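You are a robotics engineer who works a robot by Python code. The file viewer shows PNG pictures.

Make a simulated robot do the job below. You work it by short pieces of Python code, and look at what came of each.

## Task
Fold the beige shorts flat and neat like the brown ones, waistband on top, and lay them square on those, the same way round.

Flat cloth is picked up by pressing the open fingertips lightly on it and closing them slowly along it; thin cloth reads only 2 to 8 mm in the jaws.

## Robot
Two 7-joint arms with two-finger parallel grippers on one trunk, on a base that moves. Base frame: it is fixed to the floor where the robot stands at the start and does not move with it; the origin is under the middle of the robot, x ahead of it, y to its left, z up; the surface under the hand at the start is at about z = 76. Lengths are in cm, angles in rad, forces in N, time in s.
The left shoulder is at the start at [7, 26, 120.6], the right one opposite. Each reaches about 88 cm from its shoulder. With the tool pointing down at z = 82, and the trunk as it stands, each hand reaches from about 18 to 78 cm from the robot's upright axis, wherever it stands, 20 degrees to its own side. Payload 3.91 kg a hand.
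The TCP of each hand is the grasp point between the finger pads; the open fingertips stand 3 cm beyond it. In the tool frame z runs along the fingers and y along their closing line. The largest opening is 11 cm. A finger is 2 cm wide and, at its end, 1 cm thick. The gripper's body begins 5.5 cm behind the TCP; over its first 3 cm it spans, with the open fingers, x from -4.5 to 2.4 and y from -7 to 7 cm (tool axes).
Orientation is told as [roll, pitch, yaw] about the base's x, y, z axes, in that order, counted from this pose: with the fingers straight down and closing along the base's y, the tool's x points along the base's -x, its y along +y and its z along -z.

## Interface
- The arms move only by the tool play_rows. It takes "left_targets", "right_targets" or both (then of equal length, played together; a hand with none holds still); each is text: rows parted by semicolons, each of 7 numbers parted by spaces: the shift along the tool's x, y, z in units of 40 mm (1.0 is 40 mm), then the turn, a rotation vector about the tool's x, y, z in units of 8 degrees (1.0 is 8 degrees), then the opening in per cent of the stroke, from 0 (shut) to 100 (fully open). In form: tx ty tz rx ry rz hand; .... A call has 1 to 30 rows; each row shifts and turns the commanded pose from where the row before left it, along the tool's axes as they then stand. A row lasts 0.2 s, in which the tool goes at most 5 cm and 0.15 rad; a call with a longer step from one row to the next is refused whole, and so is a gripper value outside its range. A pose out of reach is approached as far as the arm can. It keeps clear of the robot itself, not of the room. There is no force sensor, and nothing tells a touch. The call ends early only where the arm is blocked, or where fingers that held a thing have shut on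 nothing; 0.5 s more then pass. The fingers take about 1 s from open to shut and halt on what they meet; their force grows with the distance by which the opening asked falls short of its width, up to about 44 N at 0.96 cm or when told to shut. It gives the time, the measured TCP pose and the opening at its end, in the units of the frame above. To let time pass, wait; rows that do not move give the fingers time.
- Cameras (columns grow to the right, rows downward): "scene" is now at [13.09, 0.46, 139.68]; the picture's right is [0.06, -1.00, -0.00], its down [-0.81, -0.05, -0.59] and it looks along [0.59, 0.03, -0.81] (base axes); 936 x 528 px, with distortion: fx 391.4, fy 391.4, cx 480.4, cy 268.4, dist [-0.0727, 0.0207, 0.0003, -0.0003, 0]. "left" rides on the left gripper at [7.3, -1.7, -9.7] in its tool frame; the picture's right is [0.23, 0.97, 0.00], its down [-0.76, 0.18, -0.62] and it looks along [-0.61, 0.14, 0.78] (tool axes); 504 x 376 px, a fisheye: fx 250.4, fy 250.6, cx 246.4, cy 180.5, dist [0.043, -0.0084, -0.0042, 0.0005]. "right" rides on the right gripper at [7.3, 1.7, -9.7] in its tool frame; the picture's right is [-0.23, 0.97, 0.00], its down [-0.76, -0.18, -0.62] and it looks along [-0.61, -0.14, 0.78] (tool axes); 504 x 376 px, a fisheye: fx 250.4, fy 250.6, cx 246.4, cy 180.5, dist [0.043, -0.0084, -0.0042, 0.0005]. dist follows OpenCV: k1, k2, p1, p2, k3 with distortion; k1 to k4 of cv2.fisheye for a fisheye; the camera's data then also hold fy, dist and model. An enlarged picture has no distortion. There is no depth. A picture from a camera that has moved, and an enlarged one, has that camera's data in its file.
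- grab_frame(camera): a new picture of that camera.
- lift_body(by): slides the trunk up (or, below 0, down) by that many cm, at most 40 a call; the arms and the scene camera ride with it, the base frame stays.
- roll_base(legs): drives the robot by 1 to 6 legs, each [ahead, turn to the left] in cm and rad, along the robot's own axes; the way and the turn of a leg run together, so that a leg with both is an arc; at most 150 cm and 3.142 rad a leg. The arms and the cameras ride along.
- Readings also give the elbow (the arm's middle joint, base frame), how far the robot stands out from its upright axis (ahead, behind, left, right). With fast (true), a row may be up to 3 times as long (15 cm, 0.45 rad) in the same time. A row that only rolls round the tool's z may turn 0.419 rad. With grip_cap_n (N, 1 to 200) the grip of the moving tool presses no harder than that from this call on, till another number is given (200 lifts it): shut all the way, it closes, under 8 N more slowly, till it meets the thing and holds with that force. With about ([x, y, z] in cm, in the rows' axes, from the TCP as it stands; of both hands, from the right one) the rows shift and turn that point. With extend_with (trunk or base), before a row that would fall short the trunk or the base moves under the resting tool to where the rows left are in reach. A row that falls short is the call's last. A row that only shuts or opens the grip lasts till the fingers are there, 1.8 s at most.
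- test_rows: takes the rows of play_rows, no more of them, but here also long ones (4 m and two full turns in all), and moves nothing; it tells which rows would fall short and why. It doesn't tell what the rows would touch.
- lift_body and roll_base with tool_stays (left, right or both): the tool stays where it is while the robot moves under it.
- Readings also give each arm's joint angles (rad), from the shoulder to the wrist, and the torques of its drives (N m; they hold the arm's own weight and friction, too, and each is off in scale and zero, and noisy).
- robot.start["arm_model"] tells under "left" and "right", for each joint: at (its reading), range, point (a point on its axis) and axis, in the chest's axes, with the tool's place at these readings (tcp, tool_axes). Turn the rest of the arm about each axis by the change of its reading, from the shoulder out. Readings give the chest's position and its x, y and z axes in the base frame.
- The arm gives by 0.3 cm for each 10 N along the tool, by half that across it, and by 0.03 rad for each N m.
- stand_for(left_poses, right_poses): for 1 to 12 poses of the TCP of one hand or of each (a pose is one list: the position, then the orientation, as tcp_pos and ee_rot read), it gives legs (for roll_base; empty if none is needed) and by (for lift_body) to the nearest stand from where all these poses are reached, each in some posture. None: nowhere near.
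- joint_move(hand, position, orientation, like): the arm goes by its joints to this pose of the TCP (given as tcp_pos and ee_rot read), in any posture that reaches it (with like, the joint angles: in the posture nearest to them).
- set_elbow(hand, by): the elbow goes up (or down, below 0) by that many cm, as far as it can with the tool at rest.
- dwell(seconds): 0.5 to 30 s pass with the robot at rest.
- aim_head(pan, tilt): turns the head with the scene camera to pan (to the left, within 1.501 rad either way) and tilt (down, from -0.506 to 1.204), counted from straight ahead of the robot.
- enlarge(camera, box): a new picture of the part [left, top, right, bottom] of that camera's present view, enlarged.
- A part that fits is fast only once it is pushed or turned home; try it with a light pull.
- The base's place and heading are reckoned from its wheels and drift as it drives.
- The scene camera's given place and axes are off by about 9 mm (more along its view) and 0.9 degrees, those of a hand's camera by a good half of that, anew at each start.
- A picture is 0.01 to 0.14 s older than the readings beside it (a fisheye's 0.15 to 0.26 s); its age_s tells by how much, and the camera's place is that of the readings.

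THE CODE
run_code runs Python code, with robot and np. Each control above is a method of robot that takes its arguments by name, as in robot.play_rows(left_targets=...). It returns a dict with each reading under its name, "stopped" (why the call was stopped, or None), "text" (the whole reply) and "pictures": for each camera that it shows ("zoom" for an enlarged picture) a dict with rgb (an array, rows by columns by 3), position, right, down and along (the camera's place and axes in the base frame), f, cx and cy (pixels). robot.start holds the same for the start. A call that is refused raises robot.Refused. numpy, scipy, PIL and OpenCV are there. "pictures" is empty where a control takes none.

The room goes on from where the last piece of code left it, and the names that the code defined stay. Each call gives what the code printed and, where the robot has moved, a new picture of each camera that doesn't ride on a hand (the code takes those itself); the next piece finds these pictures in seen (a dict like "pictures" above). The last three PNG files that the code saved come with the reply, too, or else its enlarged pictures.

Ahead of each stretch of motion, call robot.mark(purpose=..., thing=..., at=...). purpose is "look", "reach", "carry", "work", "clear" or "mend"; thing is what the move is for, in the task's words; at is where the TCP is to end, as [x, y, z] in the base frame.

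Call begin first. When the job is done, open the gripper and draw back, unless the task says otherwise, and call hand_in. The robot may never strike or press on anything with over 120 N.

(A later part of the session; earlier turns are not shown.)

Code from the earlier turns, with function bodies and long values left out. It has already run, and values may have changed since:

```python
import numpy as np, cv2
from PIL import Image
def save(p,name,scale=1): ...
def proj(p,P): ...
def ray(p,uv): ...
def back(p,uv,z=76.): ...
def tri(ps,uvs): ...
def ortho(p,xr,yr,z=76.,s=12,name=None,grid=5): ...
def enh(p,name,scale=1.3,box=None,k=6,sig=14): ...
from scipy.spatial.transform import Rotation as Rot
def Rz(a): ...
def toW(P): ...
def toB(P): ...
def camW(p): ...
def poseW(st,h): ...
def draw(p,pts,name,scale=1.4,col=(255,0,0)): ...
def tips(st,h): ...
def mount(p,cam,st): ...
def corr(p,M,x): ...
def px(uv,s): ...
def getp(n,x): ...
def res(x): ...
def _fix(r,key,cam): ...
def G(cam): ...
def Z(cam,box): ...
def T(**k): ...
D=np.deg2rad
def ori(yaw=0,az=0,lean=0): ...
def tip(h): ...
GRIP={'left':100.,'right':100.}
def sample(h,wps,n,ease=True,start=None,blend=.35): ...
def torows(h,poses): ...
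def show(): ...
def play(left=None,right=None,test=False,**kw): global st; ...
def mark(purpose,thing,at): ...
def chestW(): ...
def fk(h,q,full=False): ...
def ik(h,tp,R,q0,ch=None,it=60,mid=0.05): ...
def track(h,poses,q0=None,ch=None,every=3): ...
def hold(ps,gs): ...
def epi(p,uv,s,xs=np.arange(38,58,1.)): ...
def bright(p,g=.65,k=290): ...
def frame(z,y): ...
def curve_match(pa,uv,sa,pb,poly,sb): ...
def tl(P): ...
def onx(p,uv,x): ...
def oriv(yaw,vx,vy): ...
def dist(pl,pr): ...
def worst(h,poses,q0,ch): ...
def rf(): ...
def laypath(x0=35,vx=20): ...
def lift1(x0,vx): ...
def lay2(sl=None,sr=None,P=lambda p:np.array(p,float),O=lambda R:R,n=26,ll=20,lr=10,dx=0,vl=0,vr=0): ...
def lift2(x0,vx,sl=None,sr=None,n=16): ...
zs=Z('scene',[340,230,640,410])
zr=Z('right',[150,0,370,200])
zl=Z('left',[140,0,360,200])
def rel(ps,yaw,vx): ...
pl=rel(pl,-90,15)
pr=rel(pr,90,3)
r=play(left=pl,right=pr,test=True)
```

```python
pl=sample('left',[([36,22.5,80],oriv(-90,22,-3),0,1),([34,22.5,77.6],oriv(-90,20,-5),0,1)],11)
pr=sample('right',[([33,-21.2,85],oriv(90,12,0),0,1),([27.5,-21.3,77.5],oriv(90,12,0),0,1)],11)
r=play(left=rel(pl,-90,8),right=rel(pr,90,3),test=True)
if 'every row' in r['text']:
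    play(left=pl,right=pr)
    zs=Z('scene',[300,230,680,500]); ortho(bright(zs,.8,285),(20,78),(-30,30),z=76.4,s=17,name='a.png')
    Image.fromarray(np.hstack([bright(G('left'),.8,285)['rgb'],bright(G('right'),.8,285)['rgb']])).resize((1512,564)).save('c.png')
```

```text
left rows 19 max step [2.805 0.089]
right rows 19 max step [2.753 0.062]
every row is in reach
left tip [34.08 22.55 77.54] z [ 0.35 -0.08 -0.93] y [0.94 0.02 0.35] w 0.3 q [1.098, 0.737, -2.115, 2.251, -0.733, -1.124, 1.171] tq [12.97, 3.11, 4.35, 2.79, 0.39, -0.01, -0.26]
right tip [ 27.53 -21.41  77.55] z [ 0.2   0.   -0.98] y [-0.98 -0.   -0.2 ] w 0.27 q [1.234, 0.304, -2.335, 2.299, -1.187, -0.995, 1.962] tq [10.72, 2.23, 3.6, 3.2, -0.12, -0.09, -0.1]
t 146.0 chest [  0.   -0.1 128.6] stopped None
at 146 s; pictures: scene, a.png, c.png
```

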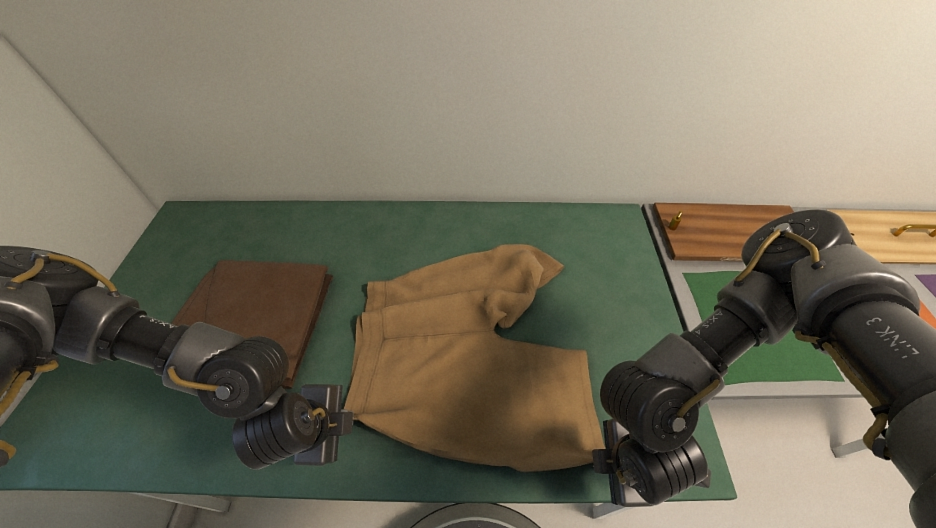

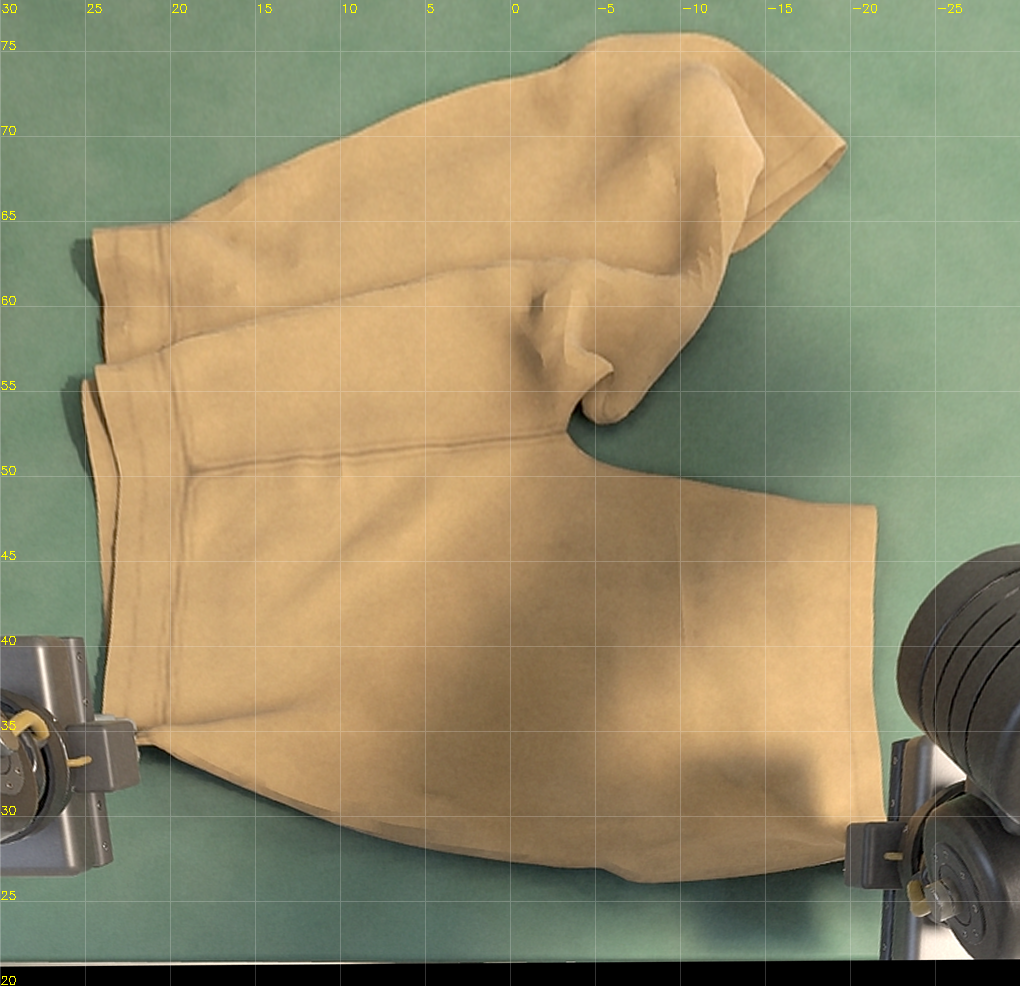

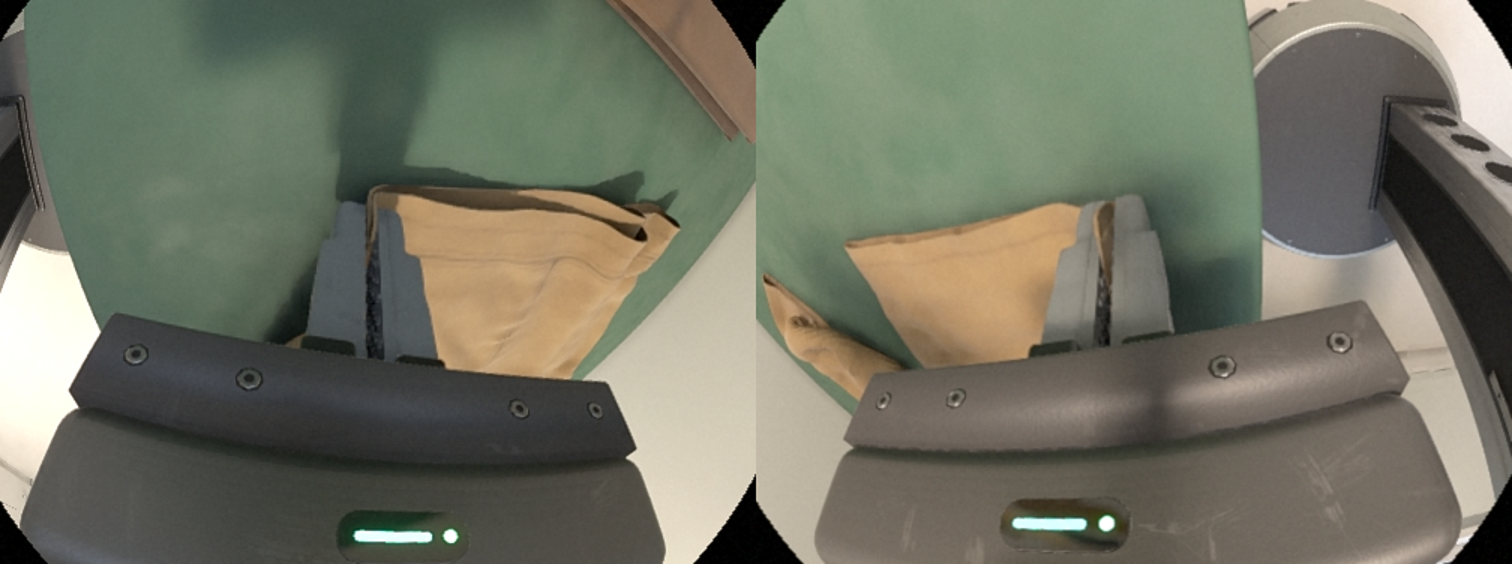

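```python
RB=ori(-90,0,0)
for yaw,az,le in((45,45,8),(45,45,14),(50,50,20)):
    RD=ori(yaw,az,le); gD=np.array([69.3,-17.6,76.1]); gB=np.array([63.2,22.7,76.1])
    pL,RL=tip('left'); pR,RR=tip('right')
    pl=[(pL,RL,18),(pL+[-.3,0,.2],RL,32)]+sample('left',[(pL+[-1,0,6],RL,36,6),(pL+[10,0,12],oriv(-90,5,0),40,10),(gB+[0,0,8],RB,45,18)],16,start=(pL+[-.3,0,.2],RL,32))
    pr=[(pR,RR,18),(pR+[-.3,0,.2],RR,32)]+sample('right',[(pR+[-1,0,6],RR,36,6),(pR+[14,0,13],oriv(80,3,0),40,10),(gD+[0,0,9],RD,45,18)],16,start=(pR+[-.3,0,.2],RR,32))
    print(yaw,le); play(left=pl+sample('left',[(gB,RB,45)],4,start=pl[-1]),right=pr+sample('right',[(gD,RD,45)],4,start=pr[-1]),test=True)
```

```text
45 8
left rows 22 max step [3.484 0.074]
right rows 22 max step [4.445 0.09 ]
every row is in reach
45 14
left rows 22 max step [3.484 0.074]
right rows 22 max step [4.445 0.094]
every row is in reach
50 20
left rows 22 max step [3.484 0.074]
right rows 22 max step [4.445 0.09 ]
every row is in reach
at 146 s; pictures: scene
```

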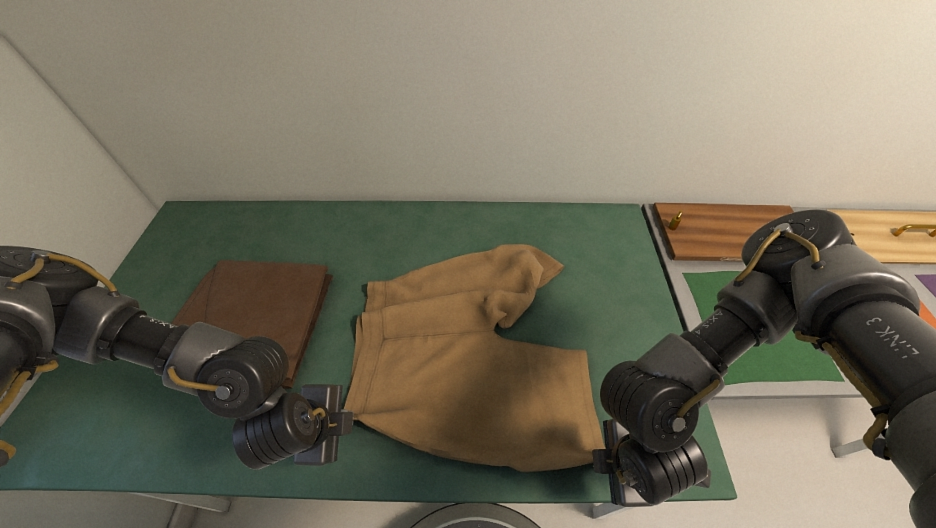

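```python
RD=ori(45,45,6)
pl=[(pL,RL,18),(pL+[-.3,0,.2],RL,32)]+sample('left',[(pL+[-1,0,6],RL,36,8),(pL+[10,0,12],oriv(-90,5,0),40,10),(gB+[0,0,7],RB,45,18)],19,start=(pL+[-.3,0,.2],RL,32))
pr=[(pR,RR,18),(pR+[-.3,0,.2],RR,32)]+sample('right',[(pR+[-1,0,6],RR,36,8),(pR+[14,0,13],oriv(80,3,0),40,10),(gD+[0,0,8],RD,45,18)],19,start=(pR+[-.3,0,.2],RR,32))
mark('reach','beige shorts, far corners',gB+[0,0,3])
play(left=pl,right=pr)
zsF=Z('scene',[300,230,680,500]); ortho(bright(zsF,.8,285),(20,78),(-30,30),z=76.4,s=17,name='a.png')
zl=Z('left',[140,20,360,240]); save(bright(zl,.8,285),'b.png',2)
zr=Z('right',[140,20,360,240]); save(bright(zr,.8,285),'c.png',2)
```

```text
left tip [63.15 22.64 83.  ] z [-0. -0. -1.] y [ 1. -0. -0.] w 4.99 q [1.504, 0.291, -2.175, 1.054, -0.986, 0.237, 0.887] tq [24.96, 0.1, 4.79, -3.64, -0.07, 0.04, -0.08]
right tip [ 69.21 -17.46  84.08] z [ 0.07  0.08 -0.99] y [-0.71  0.71  0.  ] w 4.96 q [1.4, -0.093, -2.33, 0.38, -0.935, 0.6, 1.522] tq [18.74, 1.29, 0.97, -4.74, 0.33, -0.04, -0.01]
t 151.0 chest [  0.   -0.  128.5] stopped None
at 151 s; pictures: scene, a.png, b.png, c.png
```

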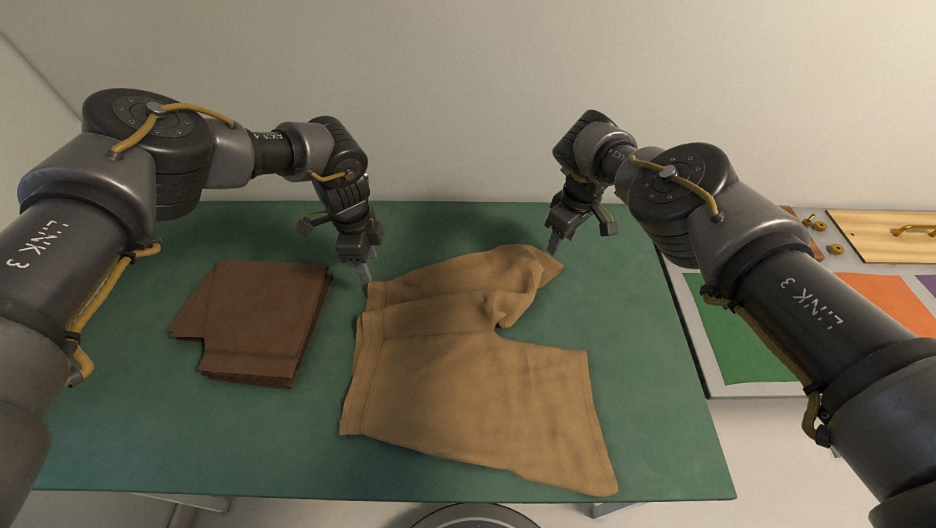

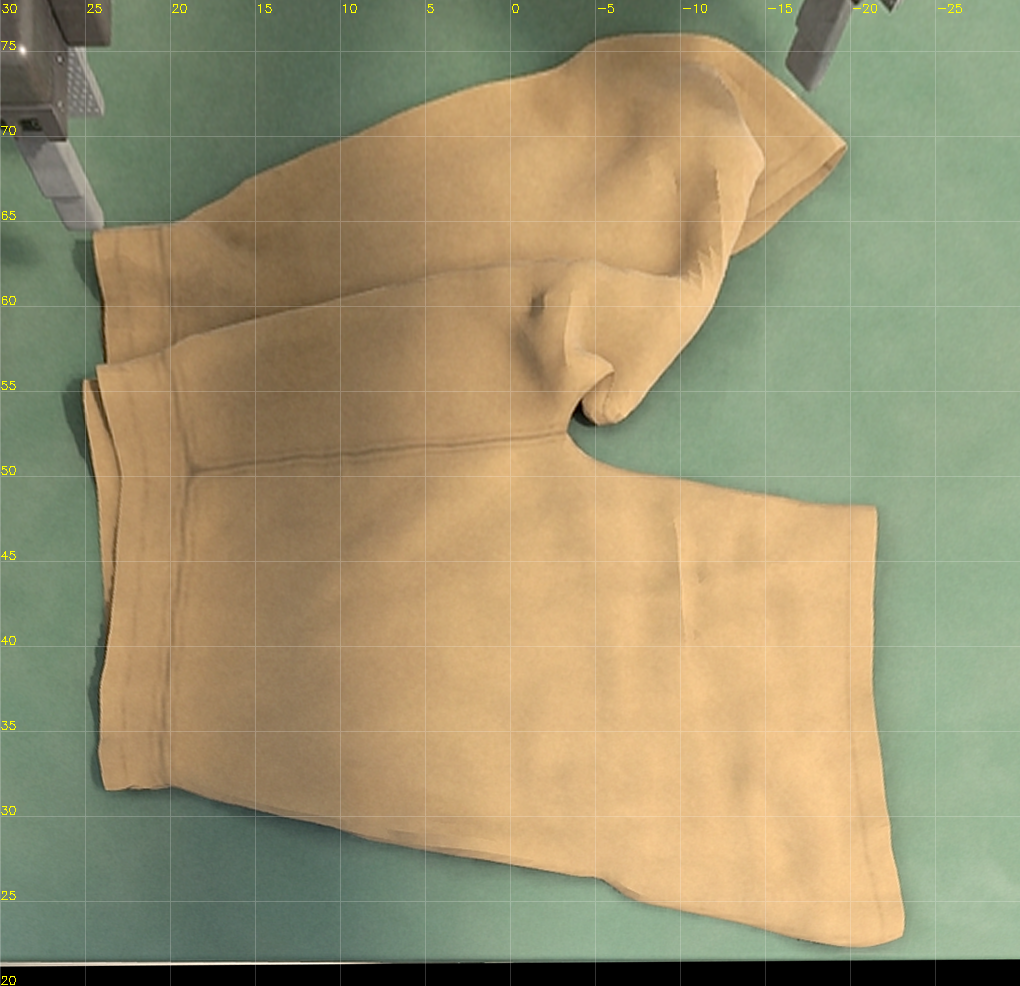

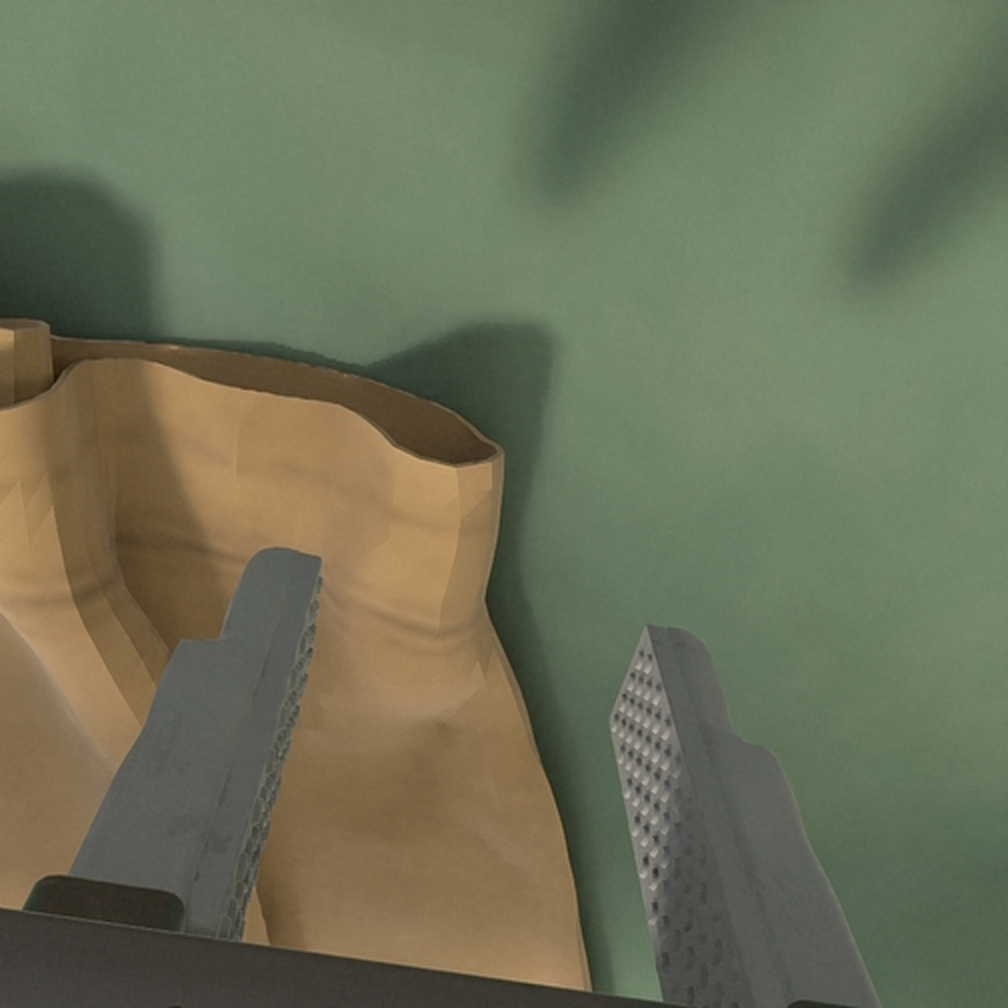

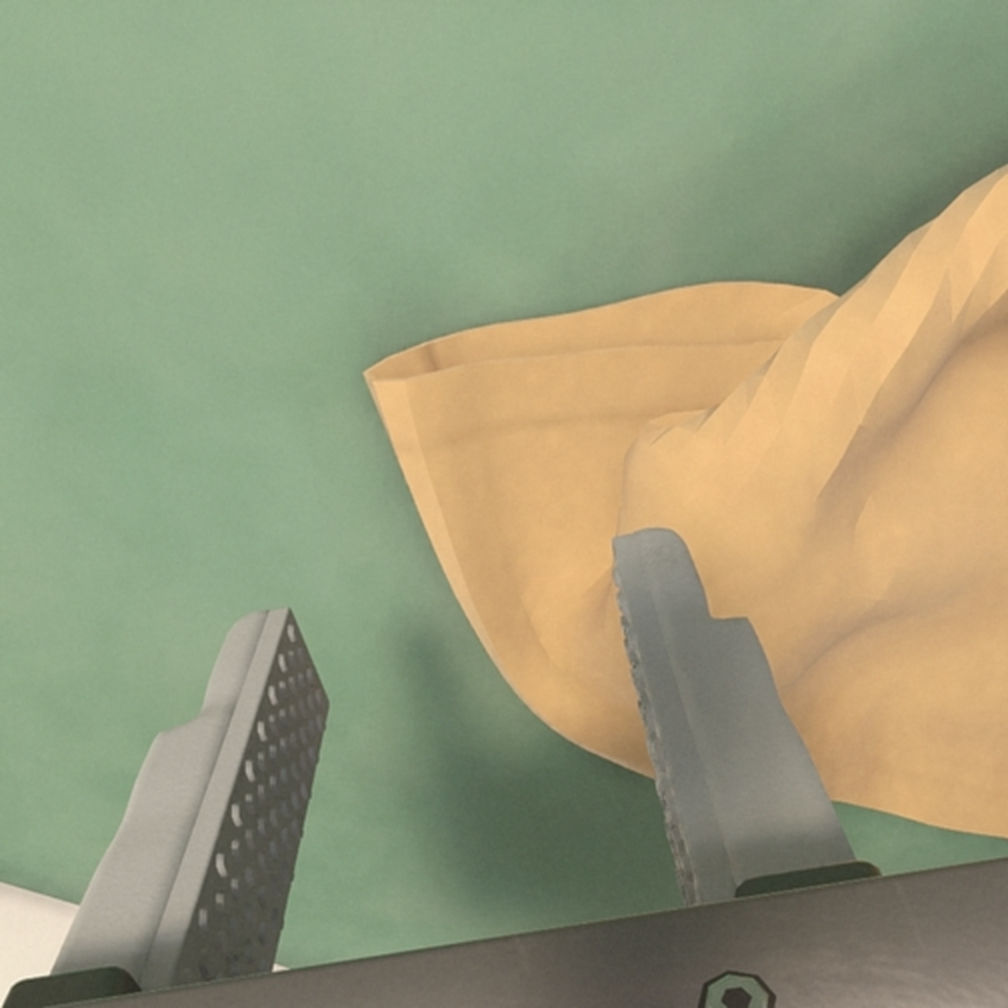

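```python
def o2uv(p,uv,xr=(20,78),yr=(-30,30),z=76.4,s=17): return proj(p,np.array([[xr[1]-uv[1]/s,yr[1]-uv[0]/s,z]]))[0]
Bc,e=tri([zsF,zl],[o2uv(zsF,(93,229)),px((503,449),2)]); print('B',Bc,e)
B2,e=tri([zsF,zl],[o2uv(zsF,(172,223)),px((485,612),2)]); print('B band',B2,e)
Dc,e=tri([zsF,zr],[o2uv(zsF,(846,146)),px((364,374),2)]); print('D',Dc,e)
print(back(zr,px(np.array([(364,374),(410,490),(470,620),(520,698),(425,345),(440,370),(560,350),(625,470)]),2),76.5).round(1))
print(back(zl,px(np.array([(400,378),(300,352),(100,335)]),2),76.1).round(1))
ortho(bright(zr,.8,285),(60,78),(-25,-7),z=76.4,s=50,name='a.png',grid=2)
ortho(bright(zl,.8,285),(55,71),(14,30),z=77.3,s=50,name='b.png',grid=2)
```

```text
B [63.421 24.022 77.875] [0.05, 0.05]
B band [64.172 19.805 77.007] [0.26, 0.26]
D [ 69.391 -19.696  76.52 ] [0.07, 0.07]
[[ 69.5 -19.6  76.5]
 [ 71.3 -17.5  76.5]
 [ 73.8 -14.4  76.5]
 [ 75.3 -11.8  76.5]
 [ 68.3 -18.8  76.5]
 [ 68.6 -18.3  76.5]
 [ 66.9 -16.4  76.5]
 [ 68.4 -13.6  76.5]]
[[61.2 24.4 76.1]
 [59.2 24.4 76.1]
 [55.3 23.9 76.1]]
at 151 s; pictures: a.png, b.png
```

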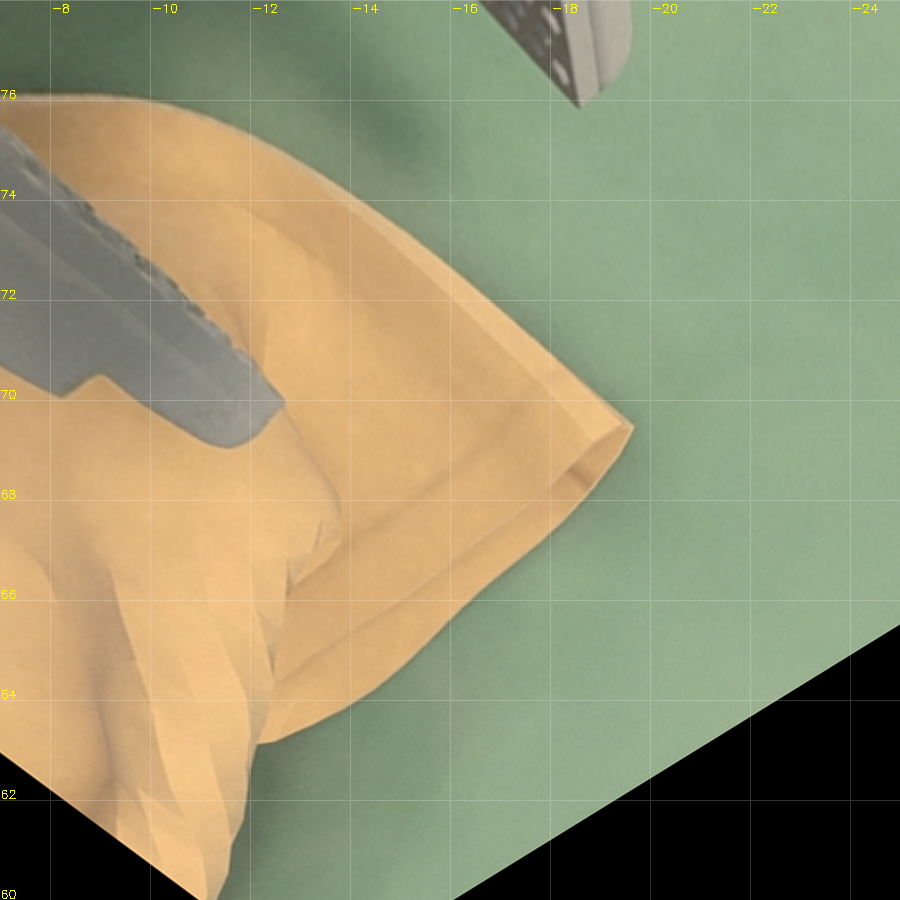

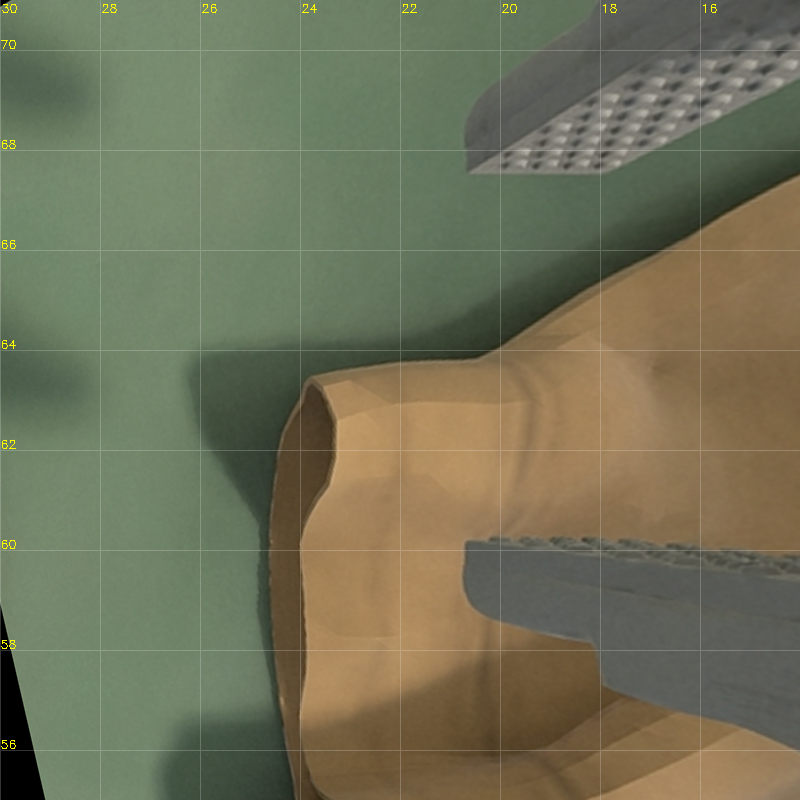

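```python
def tilt(R,deg,inward):
    "lean the fingers by deg towards the horizontal direction inward"
    i=np.array([inward[0],inward[1],0.]); i/=np.linalg.norm(i); ax=np.array([i[1],-i[0],0.])
    return Rot.from_rotvec(ax*D(deg)).as_matrix()@R
iB=np.array([-1.,0,0]); iD=np.array([-.74,.67,0])
RB=tilt(ori(-90),3,iB); RD=tilt(ori(48,48,7),3,iD)
gB=np.array([62.6,22.5,76.25]); gD=np.array([70.5,-18.4,76.2])+iD*1.1
pl=sample('left',[(gB+[0,0,1.5],RB,43,3),(gB,RB,43,2)],7); pr=sample('right',[(gD+[0,0,1.5],RD,40,3),(gD,RD,40,2)],7)
r=play(left=pl,right=pr,test=True)
if 'every row' in r['text']:
    play(left=pl,right=pr); print(gB,gD)
    zl=Z('left',[160,70,340,230]); zr=Z('right',[160,70,340,230])
    Image.fromarray(np.hstack([bright(zl,.8,285)['rgb'],bright(zr,.9,270)['rgb']])).resize((1512,756),Image.LANCZOS).save('a.png')
```

```text
left rows 7 max step [1.757 0.017]
right rows 7 max step [2.14  0.025]
right hand would fall short: row 3, 4, 5 (row 3: joint 3 at its end (1 is at the shoulder); short by 1.5 cm and 0.017 rad; the last pose is in reach with the trunk moved by -5.0 cm; with extend_with the robot looks for a place from which the rows are in reach)
at 151 s; pictures: scene
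```

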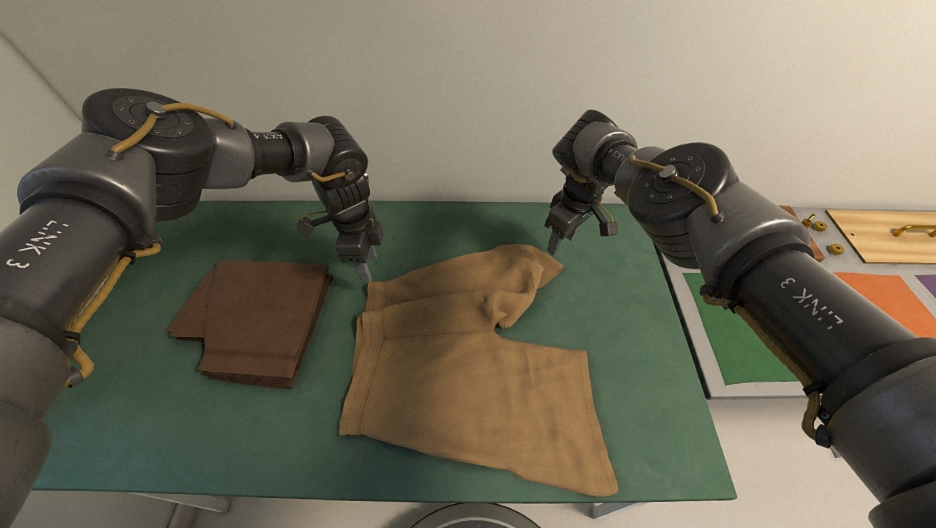

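```python
st=robot.lift_body(by=-3.5); show()
RD=tilt(ori(48,48,8),3,iD)
pl=sample('left',[(gB+[0,0,1.5],RB,43,2),(gB,RB,43,2)],6); pr=sample('right',[(gD+[0,0,2],RD,40,2),(gD,RD,40,2)],6)
r=play(left=pl,right=pr,test=True)
if 'every row' in r['text']:
    play(left=pl,right=pr); print(gB,gD)
    zl=Z('left',[160,70,340,230]); zr=Z('right',[160,70,340,230])
    Image.fromarray(np.hstack([bright(zl,.8,285)['rgb'],bright(zr,.9,270)['rgb']])).resize((1512,756),Image.LANCZOS).save('a.png')
```

```text
left tip [63.16 22.66 79.57] z [ 0.  0. -1.] y [ 1. -0.  0.] w 4.99 q [1.508, 0.29, -2.187, 1.058, -0.976, 0.241, 0.894] tq [25.08, -1.66, 4.66, -4.35, 0.06, 0.09, -0.16]
right tip [ 69.22 -17.55  80.72] z [ 0.08  0.07 -0.99] y [-0.71  0.71 -0.  ] w 4.96 q [1.401, -0.091, -2.323, 0.384, -0.941, 0.593, 1.518] tq [17.86, -0.01, 0.86, -4.79, 0.43, 0.0, 0.03]
t 152.1 chest [ -0.1  -0.  125.1] stopped None
left rows 6 max step [0.901 0.026]
right rows 6 max step [1.252 0.042]
right hand would fall short: row 4 (row 4: joint 3 at its end (1 is at the shoulder); short by 1.1 cm and 0.0 rad; another posture of the arm reaches the last pose; with extend_with the robot looks for a place from which the rows are in reach)
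at 152 s; pictures: scene
```

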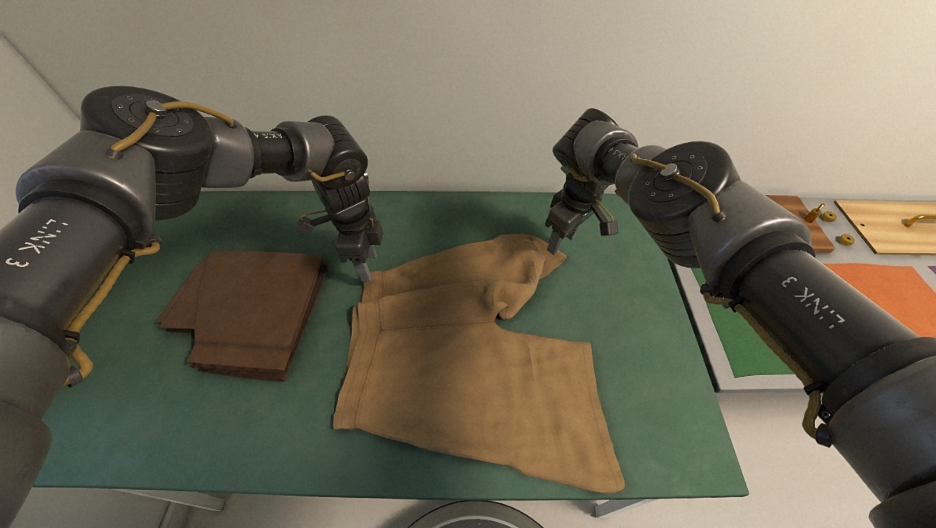

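```python
for le in(10,12,14):
    RD=tilt(ori(48,48,le),2,iD); gD[2]=76.1+0.95*np.sin(D(le))
    pr=sample('right',[(gD+[0,0,2],RD,40,2),(gD,RD,40,2)],6)
    r=play(left=pl,right=pr,test=True)
    if 'every row' in r['text']: break
if 'every row' in r['text']:
    play(left=pl,right=pr); print(le,gB,gD)
    zl=Z('left',[160,70,340,230]); zr=Z('right',[160,70,340,230])
    Image.fromarray(np.hstack([bright(zl,.8,285)['rgb'],bright(zr,.9,270)['rgb']])).resize((1512,756),Image.LANCZOS).save('a.png')
```

```text
left rows 6 max step [0.901 0.026]
right rows 6 max step [1.228 0.048]
every row is in reach
left tip [62.56 22.51 76.25] z [-0.05 -0.   -1.  ] y [ 1.    0.   -0.05] w 4.69 q [1.431, 0.229, -2.215, 0.906, -0.969, 0.319, 0.846] tq [24.86, -0.37, 3.01, -3.81, -0.21, 0.16, -0.19]
right tip [ 69.69 -17.65  76.33] z [ 0.09  0.15 -0.98] y [-0.74  0.67  0.04] w 4.38 q [1.302, -0.096, -2.543, 0.297, -0.628, 0.768, 1.676] tq [16.62, 1.23, 0.06, -4.5, 0.18, -0.13, -0.06]
t 154.0 chest [ -0.1  -0.  125.1] stopped None
10 [62.6  22.5  76.25] [ 69.686 -17.663  76.265]
at 154 s; pictures: scene, a.png
```

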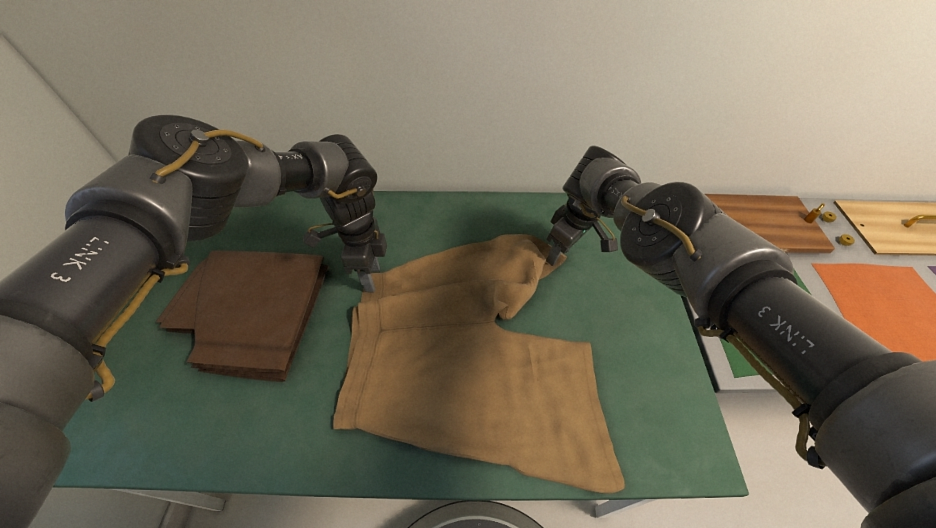

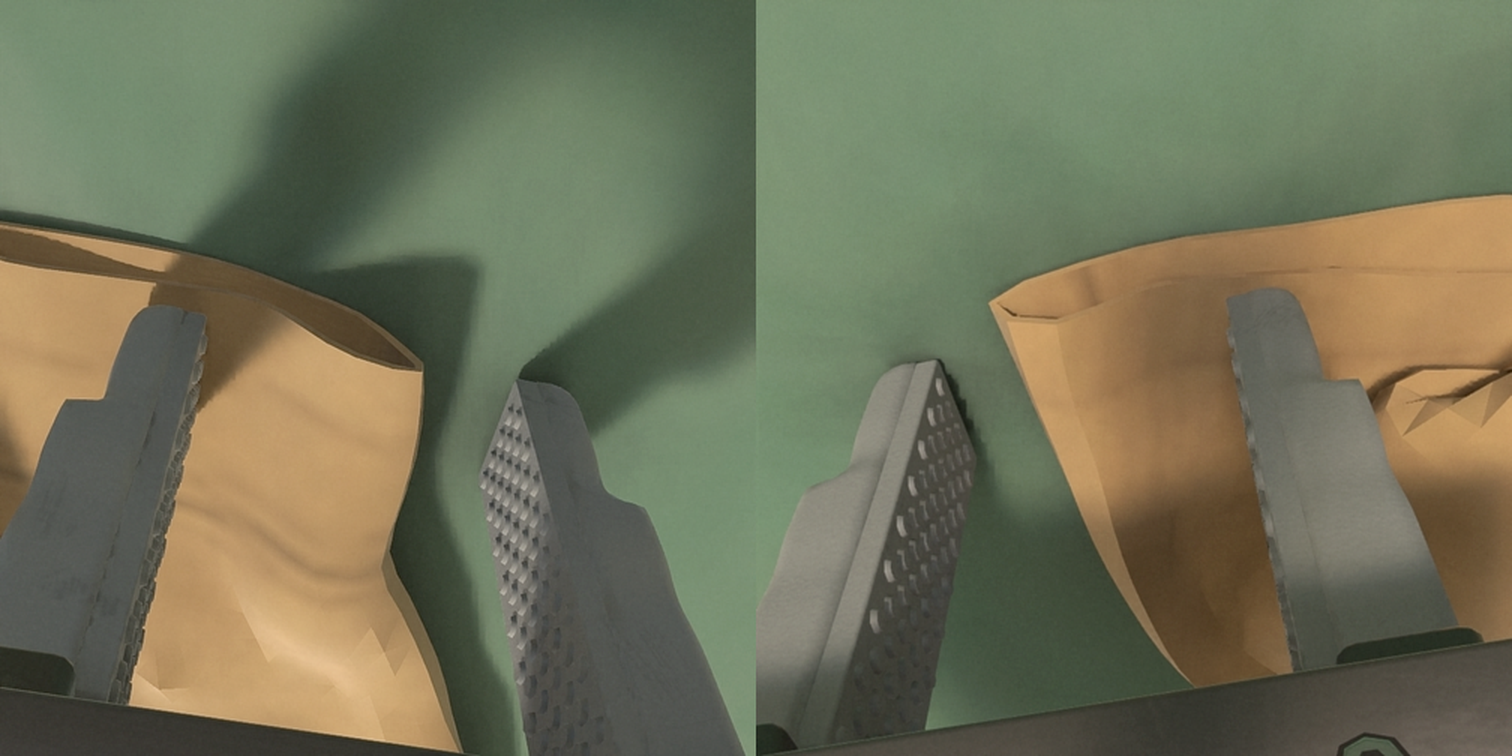

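```python
def sweep(h,inward,w0,n=7,frac=1.0,dz=0):
    p,R=tip(h); g0=GRIP[h]; out=[]
    for k in range(1,n+1):
        u=k/n; out.append((p+np.array(inward)*(w0/2-.2)*u*frac+[0,0,dz*min(1,u*3)],R,g0*(1-u)))
    return out+[out[-1]]*2
pl=sweep('left',iB,4.69,dz=0.0); pr=sweep('right',iD,4.38,dz=-.05)
play(left=pl,right=pr)
zl=Z('left',[160,70,340,230]); zr=Z('right',[160,70,340,230])
Image.fromarray(np.hstack([bright(zl,.8,285)['rgb'],bright(zr,.9,270)['rgb']])).resize((1512,756),Image.LANCZOS).save('a.png')
```

```text
left tip [60.47 22.37 76.41] z [-0.06 -0.   -1.  ] y [ 1.    0.   -0.06] w 0.32 q [1.445, 0.284, -2.176, 1.052, -0.979, 0.236, 0.901] tq [21.93, -0.08, 3.37, -2.82, -0.55, 0.34, -0.11]
right tip [ 68.45 -16.39  76.41] z [ 0.09  0.16 -0.98] y [-0.74  0.67  0.04] w 0.26 q [1.342, -0.045, -2.323, 0.454, -0.768, 0.562, 1.557] tq [14.97, -0.29, 1.54, -2.55, 0.05, 0.34, -0.05]
t 155.8 chest [ -0.1  -0.1 125.1] stopped None
at 156 s; pictures: scene, a.png
```

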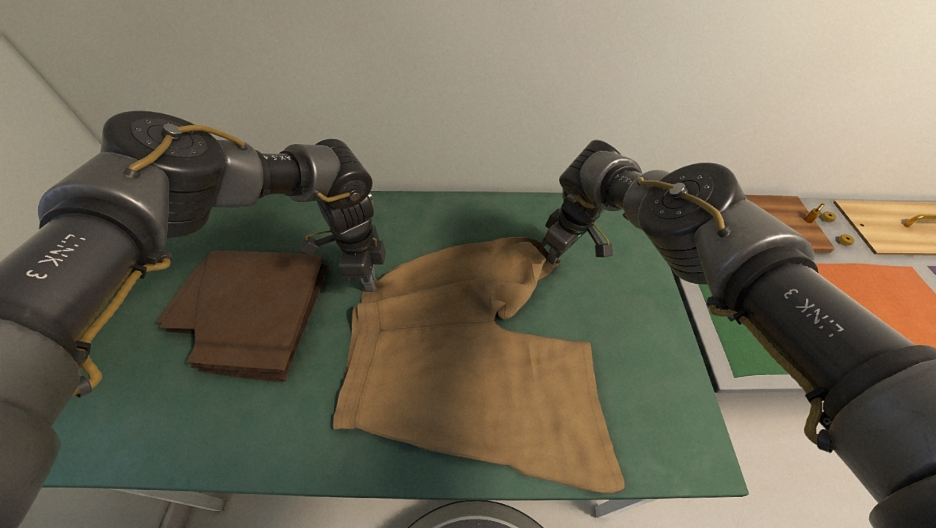

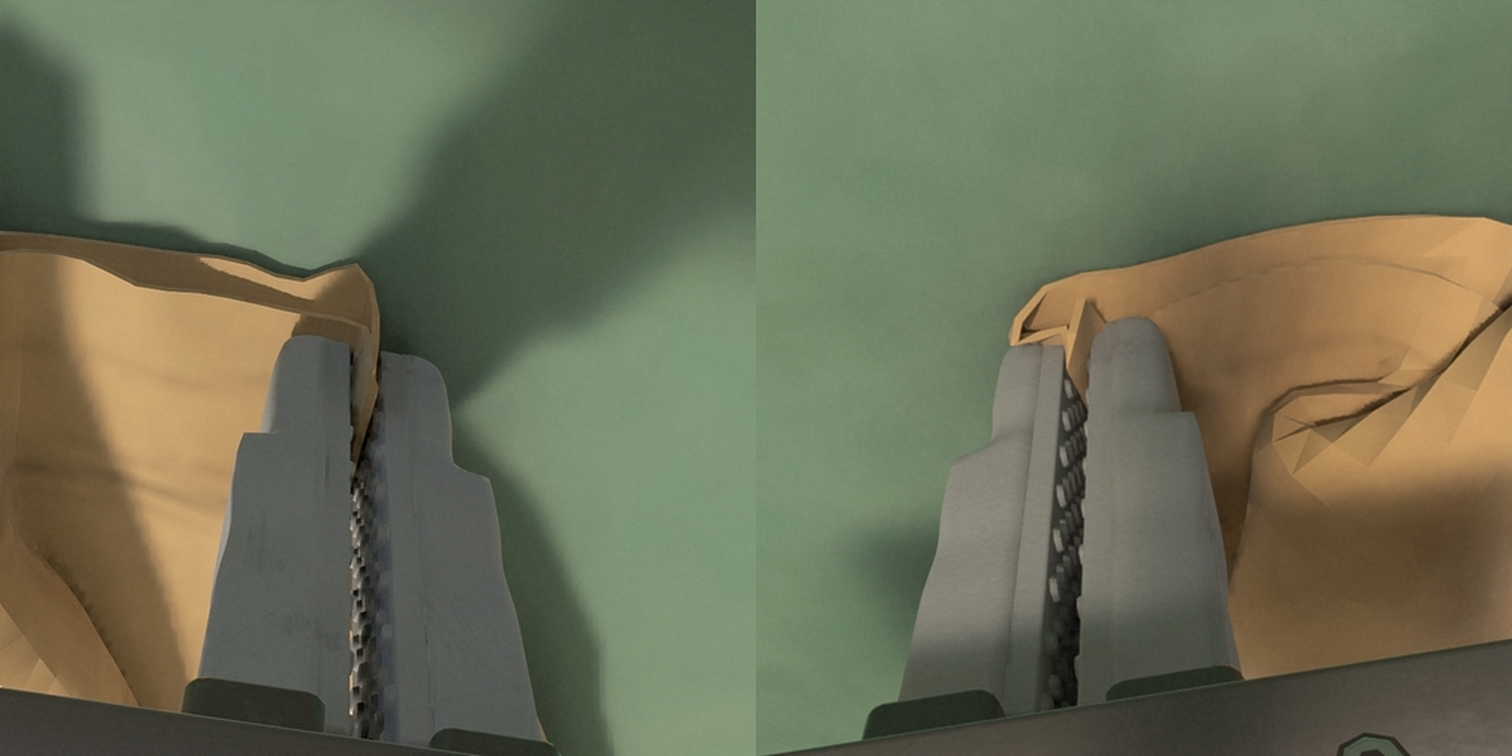

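```python
pl=sample('left',[([59,22.4,83],oriv(-90,0,0),0,1),([52.5,22.4,90],oriv(-90,0,0),0,1.3)],16)
pr=sample('right',[([66,-19.5,88],ori(65,48,6),0,1),([56,-20.6,101],oriv(86,0,0),0,1.3)],16)
print(dist(pl,pr)); r=play(left=pl,right=pr,test=True)
if 'every row' in r['text']:
    mark('work','beige shorts',[34,22.5,81])
    play(left=pl,right=pr)
    save(bright(Z('scene',[290,150,660,420]),.8,285),'b.png',1.5)
    zl=Z('left',[140,10,360,230]); zr=Z('right',[140,10,360,230])
    Image.fromarray(np.hstack([bright(zl,.8,285)['rgb'],bright(zr,.9,270)['rgb']])).resize((1512,756),Image.LANCZOS).save('a.png')
```

```text
[39.7, 40.0, 40.4, 40.9, 41.5, 42.0, 42.5, 42.8, 43.1, 43.3, 43.6, 43.8, 44.1, 44.3, 44.4, 44.5]
left rows 16 max step [1.3  0.01]
right rows 16 max step [2.22  0.056]
every row is in reach
left tip [52.43 22.46 89.77] z [-0.  0. -1.] y [ 1.   -0.01 -0.  ] w 0.32 q [1.716, 0.538, -2.039, 1.778, -1.162, 0.045, 1.251] tq [21.3, -0.9, 6.43, -2.62, -0.2, 0.16, -0.25]
right tip [ 55.89 -20.47 100.71] z [ 0. -0. -1.] y [-1.    0.07 -0.  ] w 0.26 q [1.97, 0.328, -2.121, 1.613, -1.141, 0.358, 1.288] tq [15.67, 0.68, 6.71, -3.4, -0.28, -0.01, -0.14]
t 159.4 chest [ -0.   -0.  125.1] stopped None
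at 160 s; pictures: scene, b.png, a.png
```

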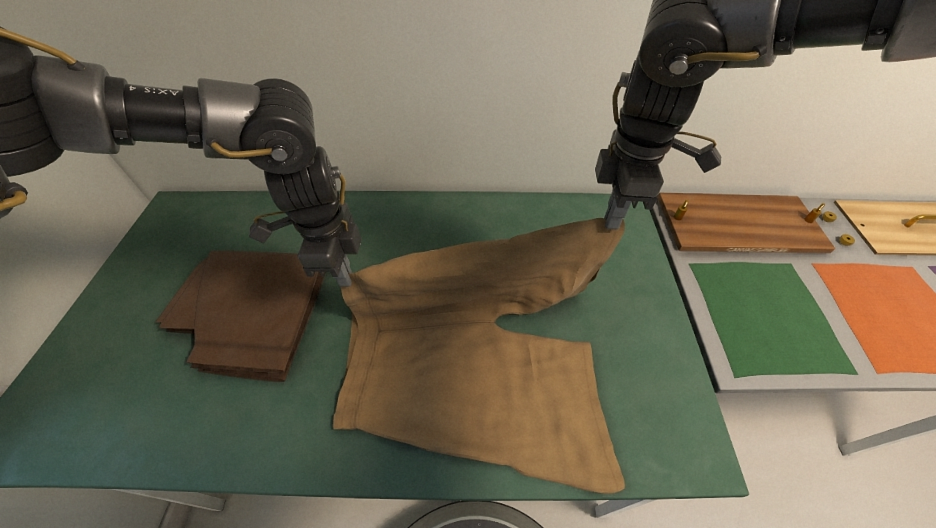

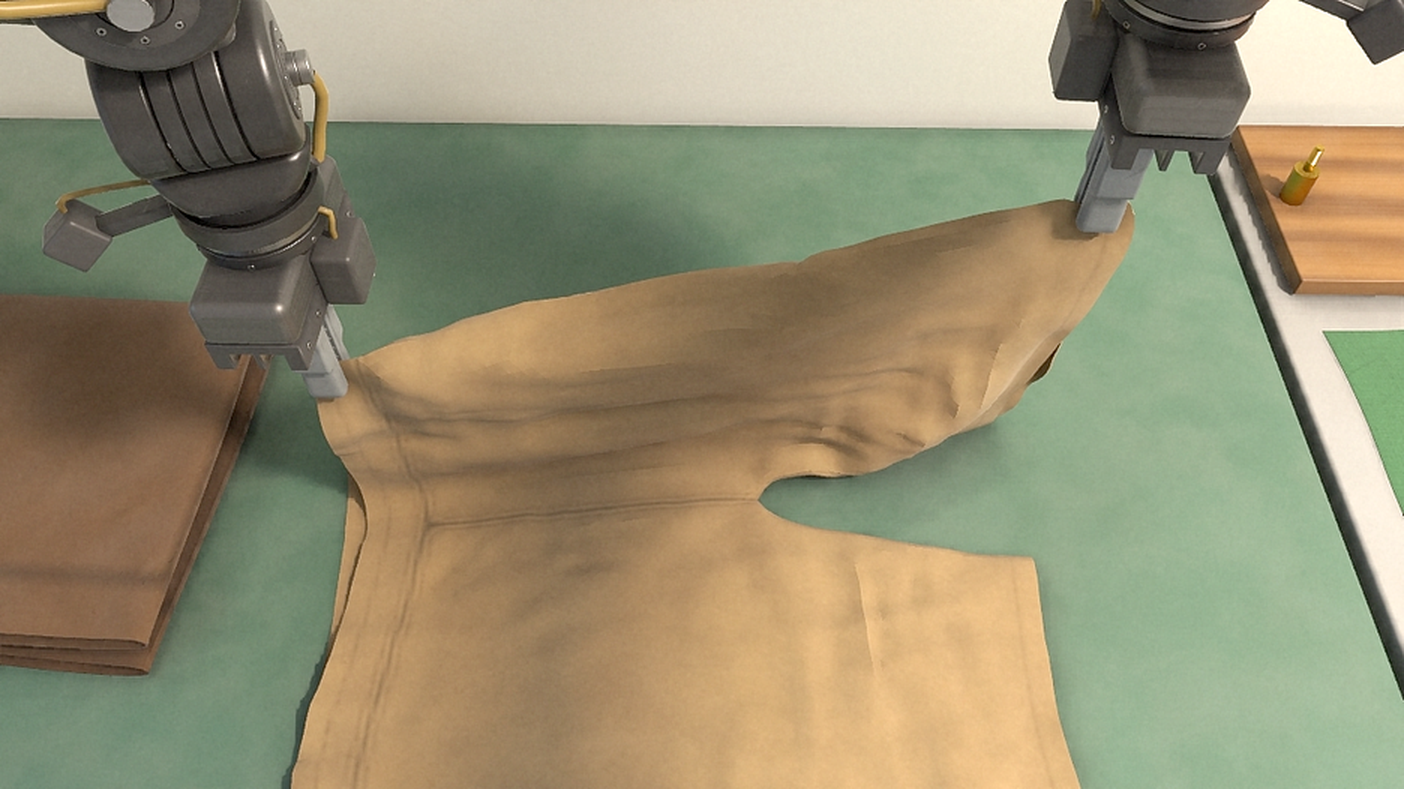

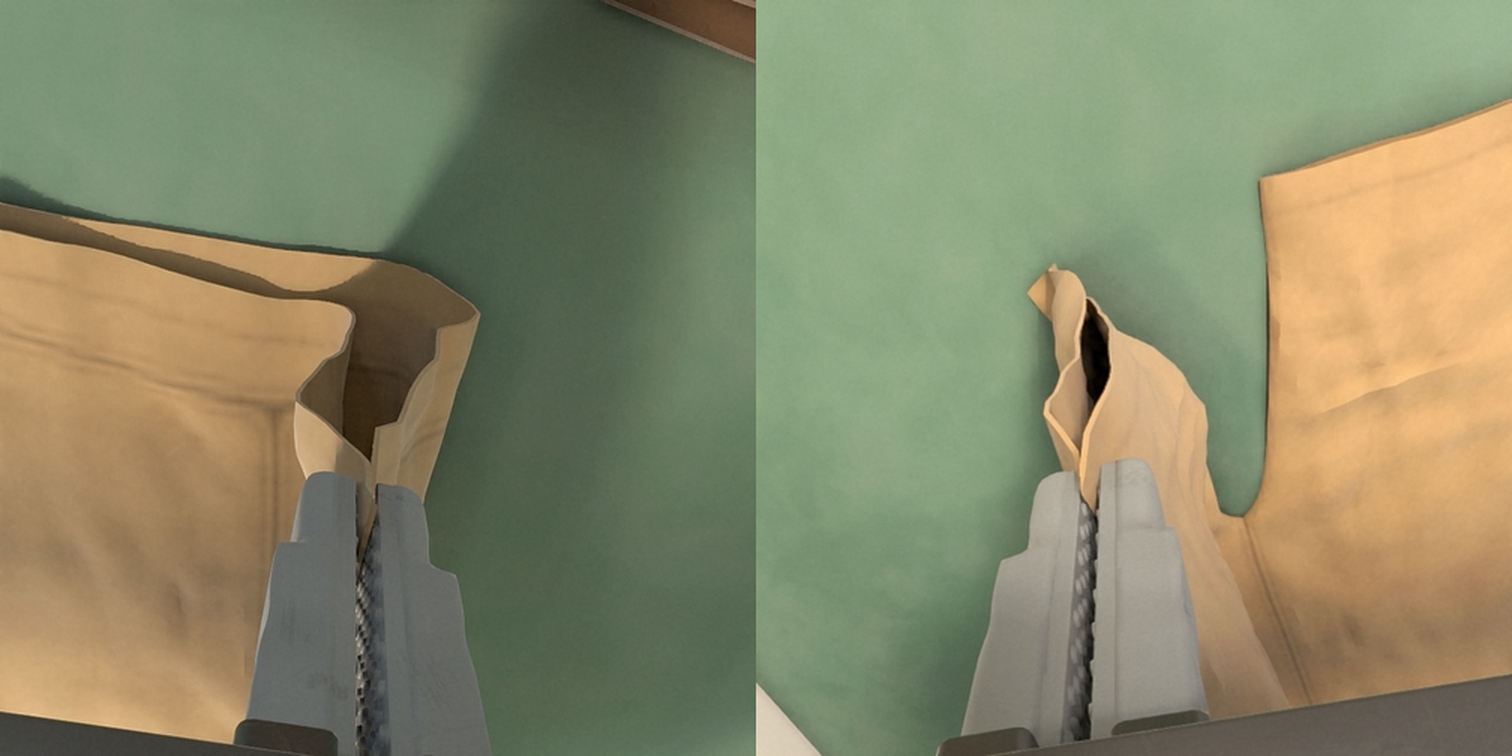

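```python
zr=Z('right',[200,50,310,170]); save(bright(zr,.9,270),'a.png',2)
zs=Z('scene',[480,200,640,345]); save(bright(zs,.8,285),'b.png',1.4)
```

```text
at 160 s; pictures: a.png, b.png
```

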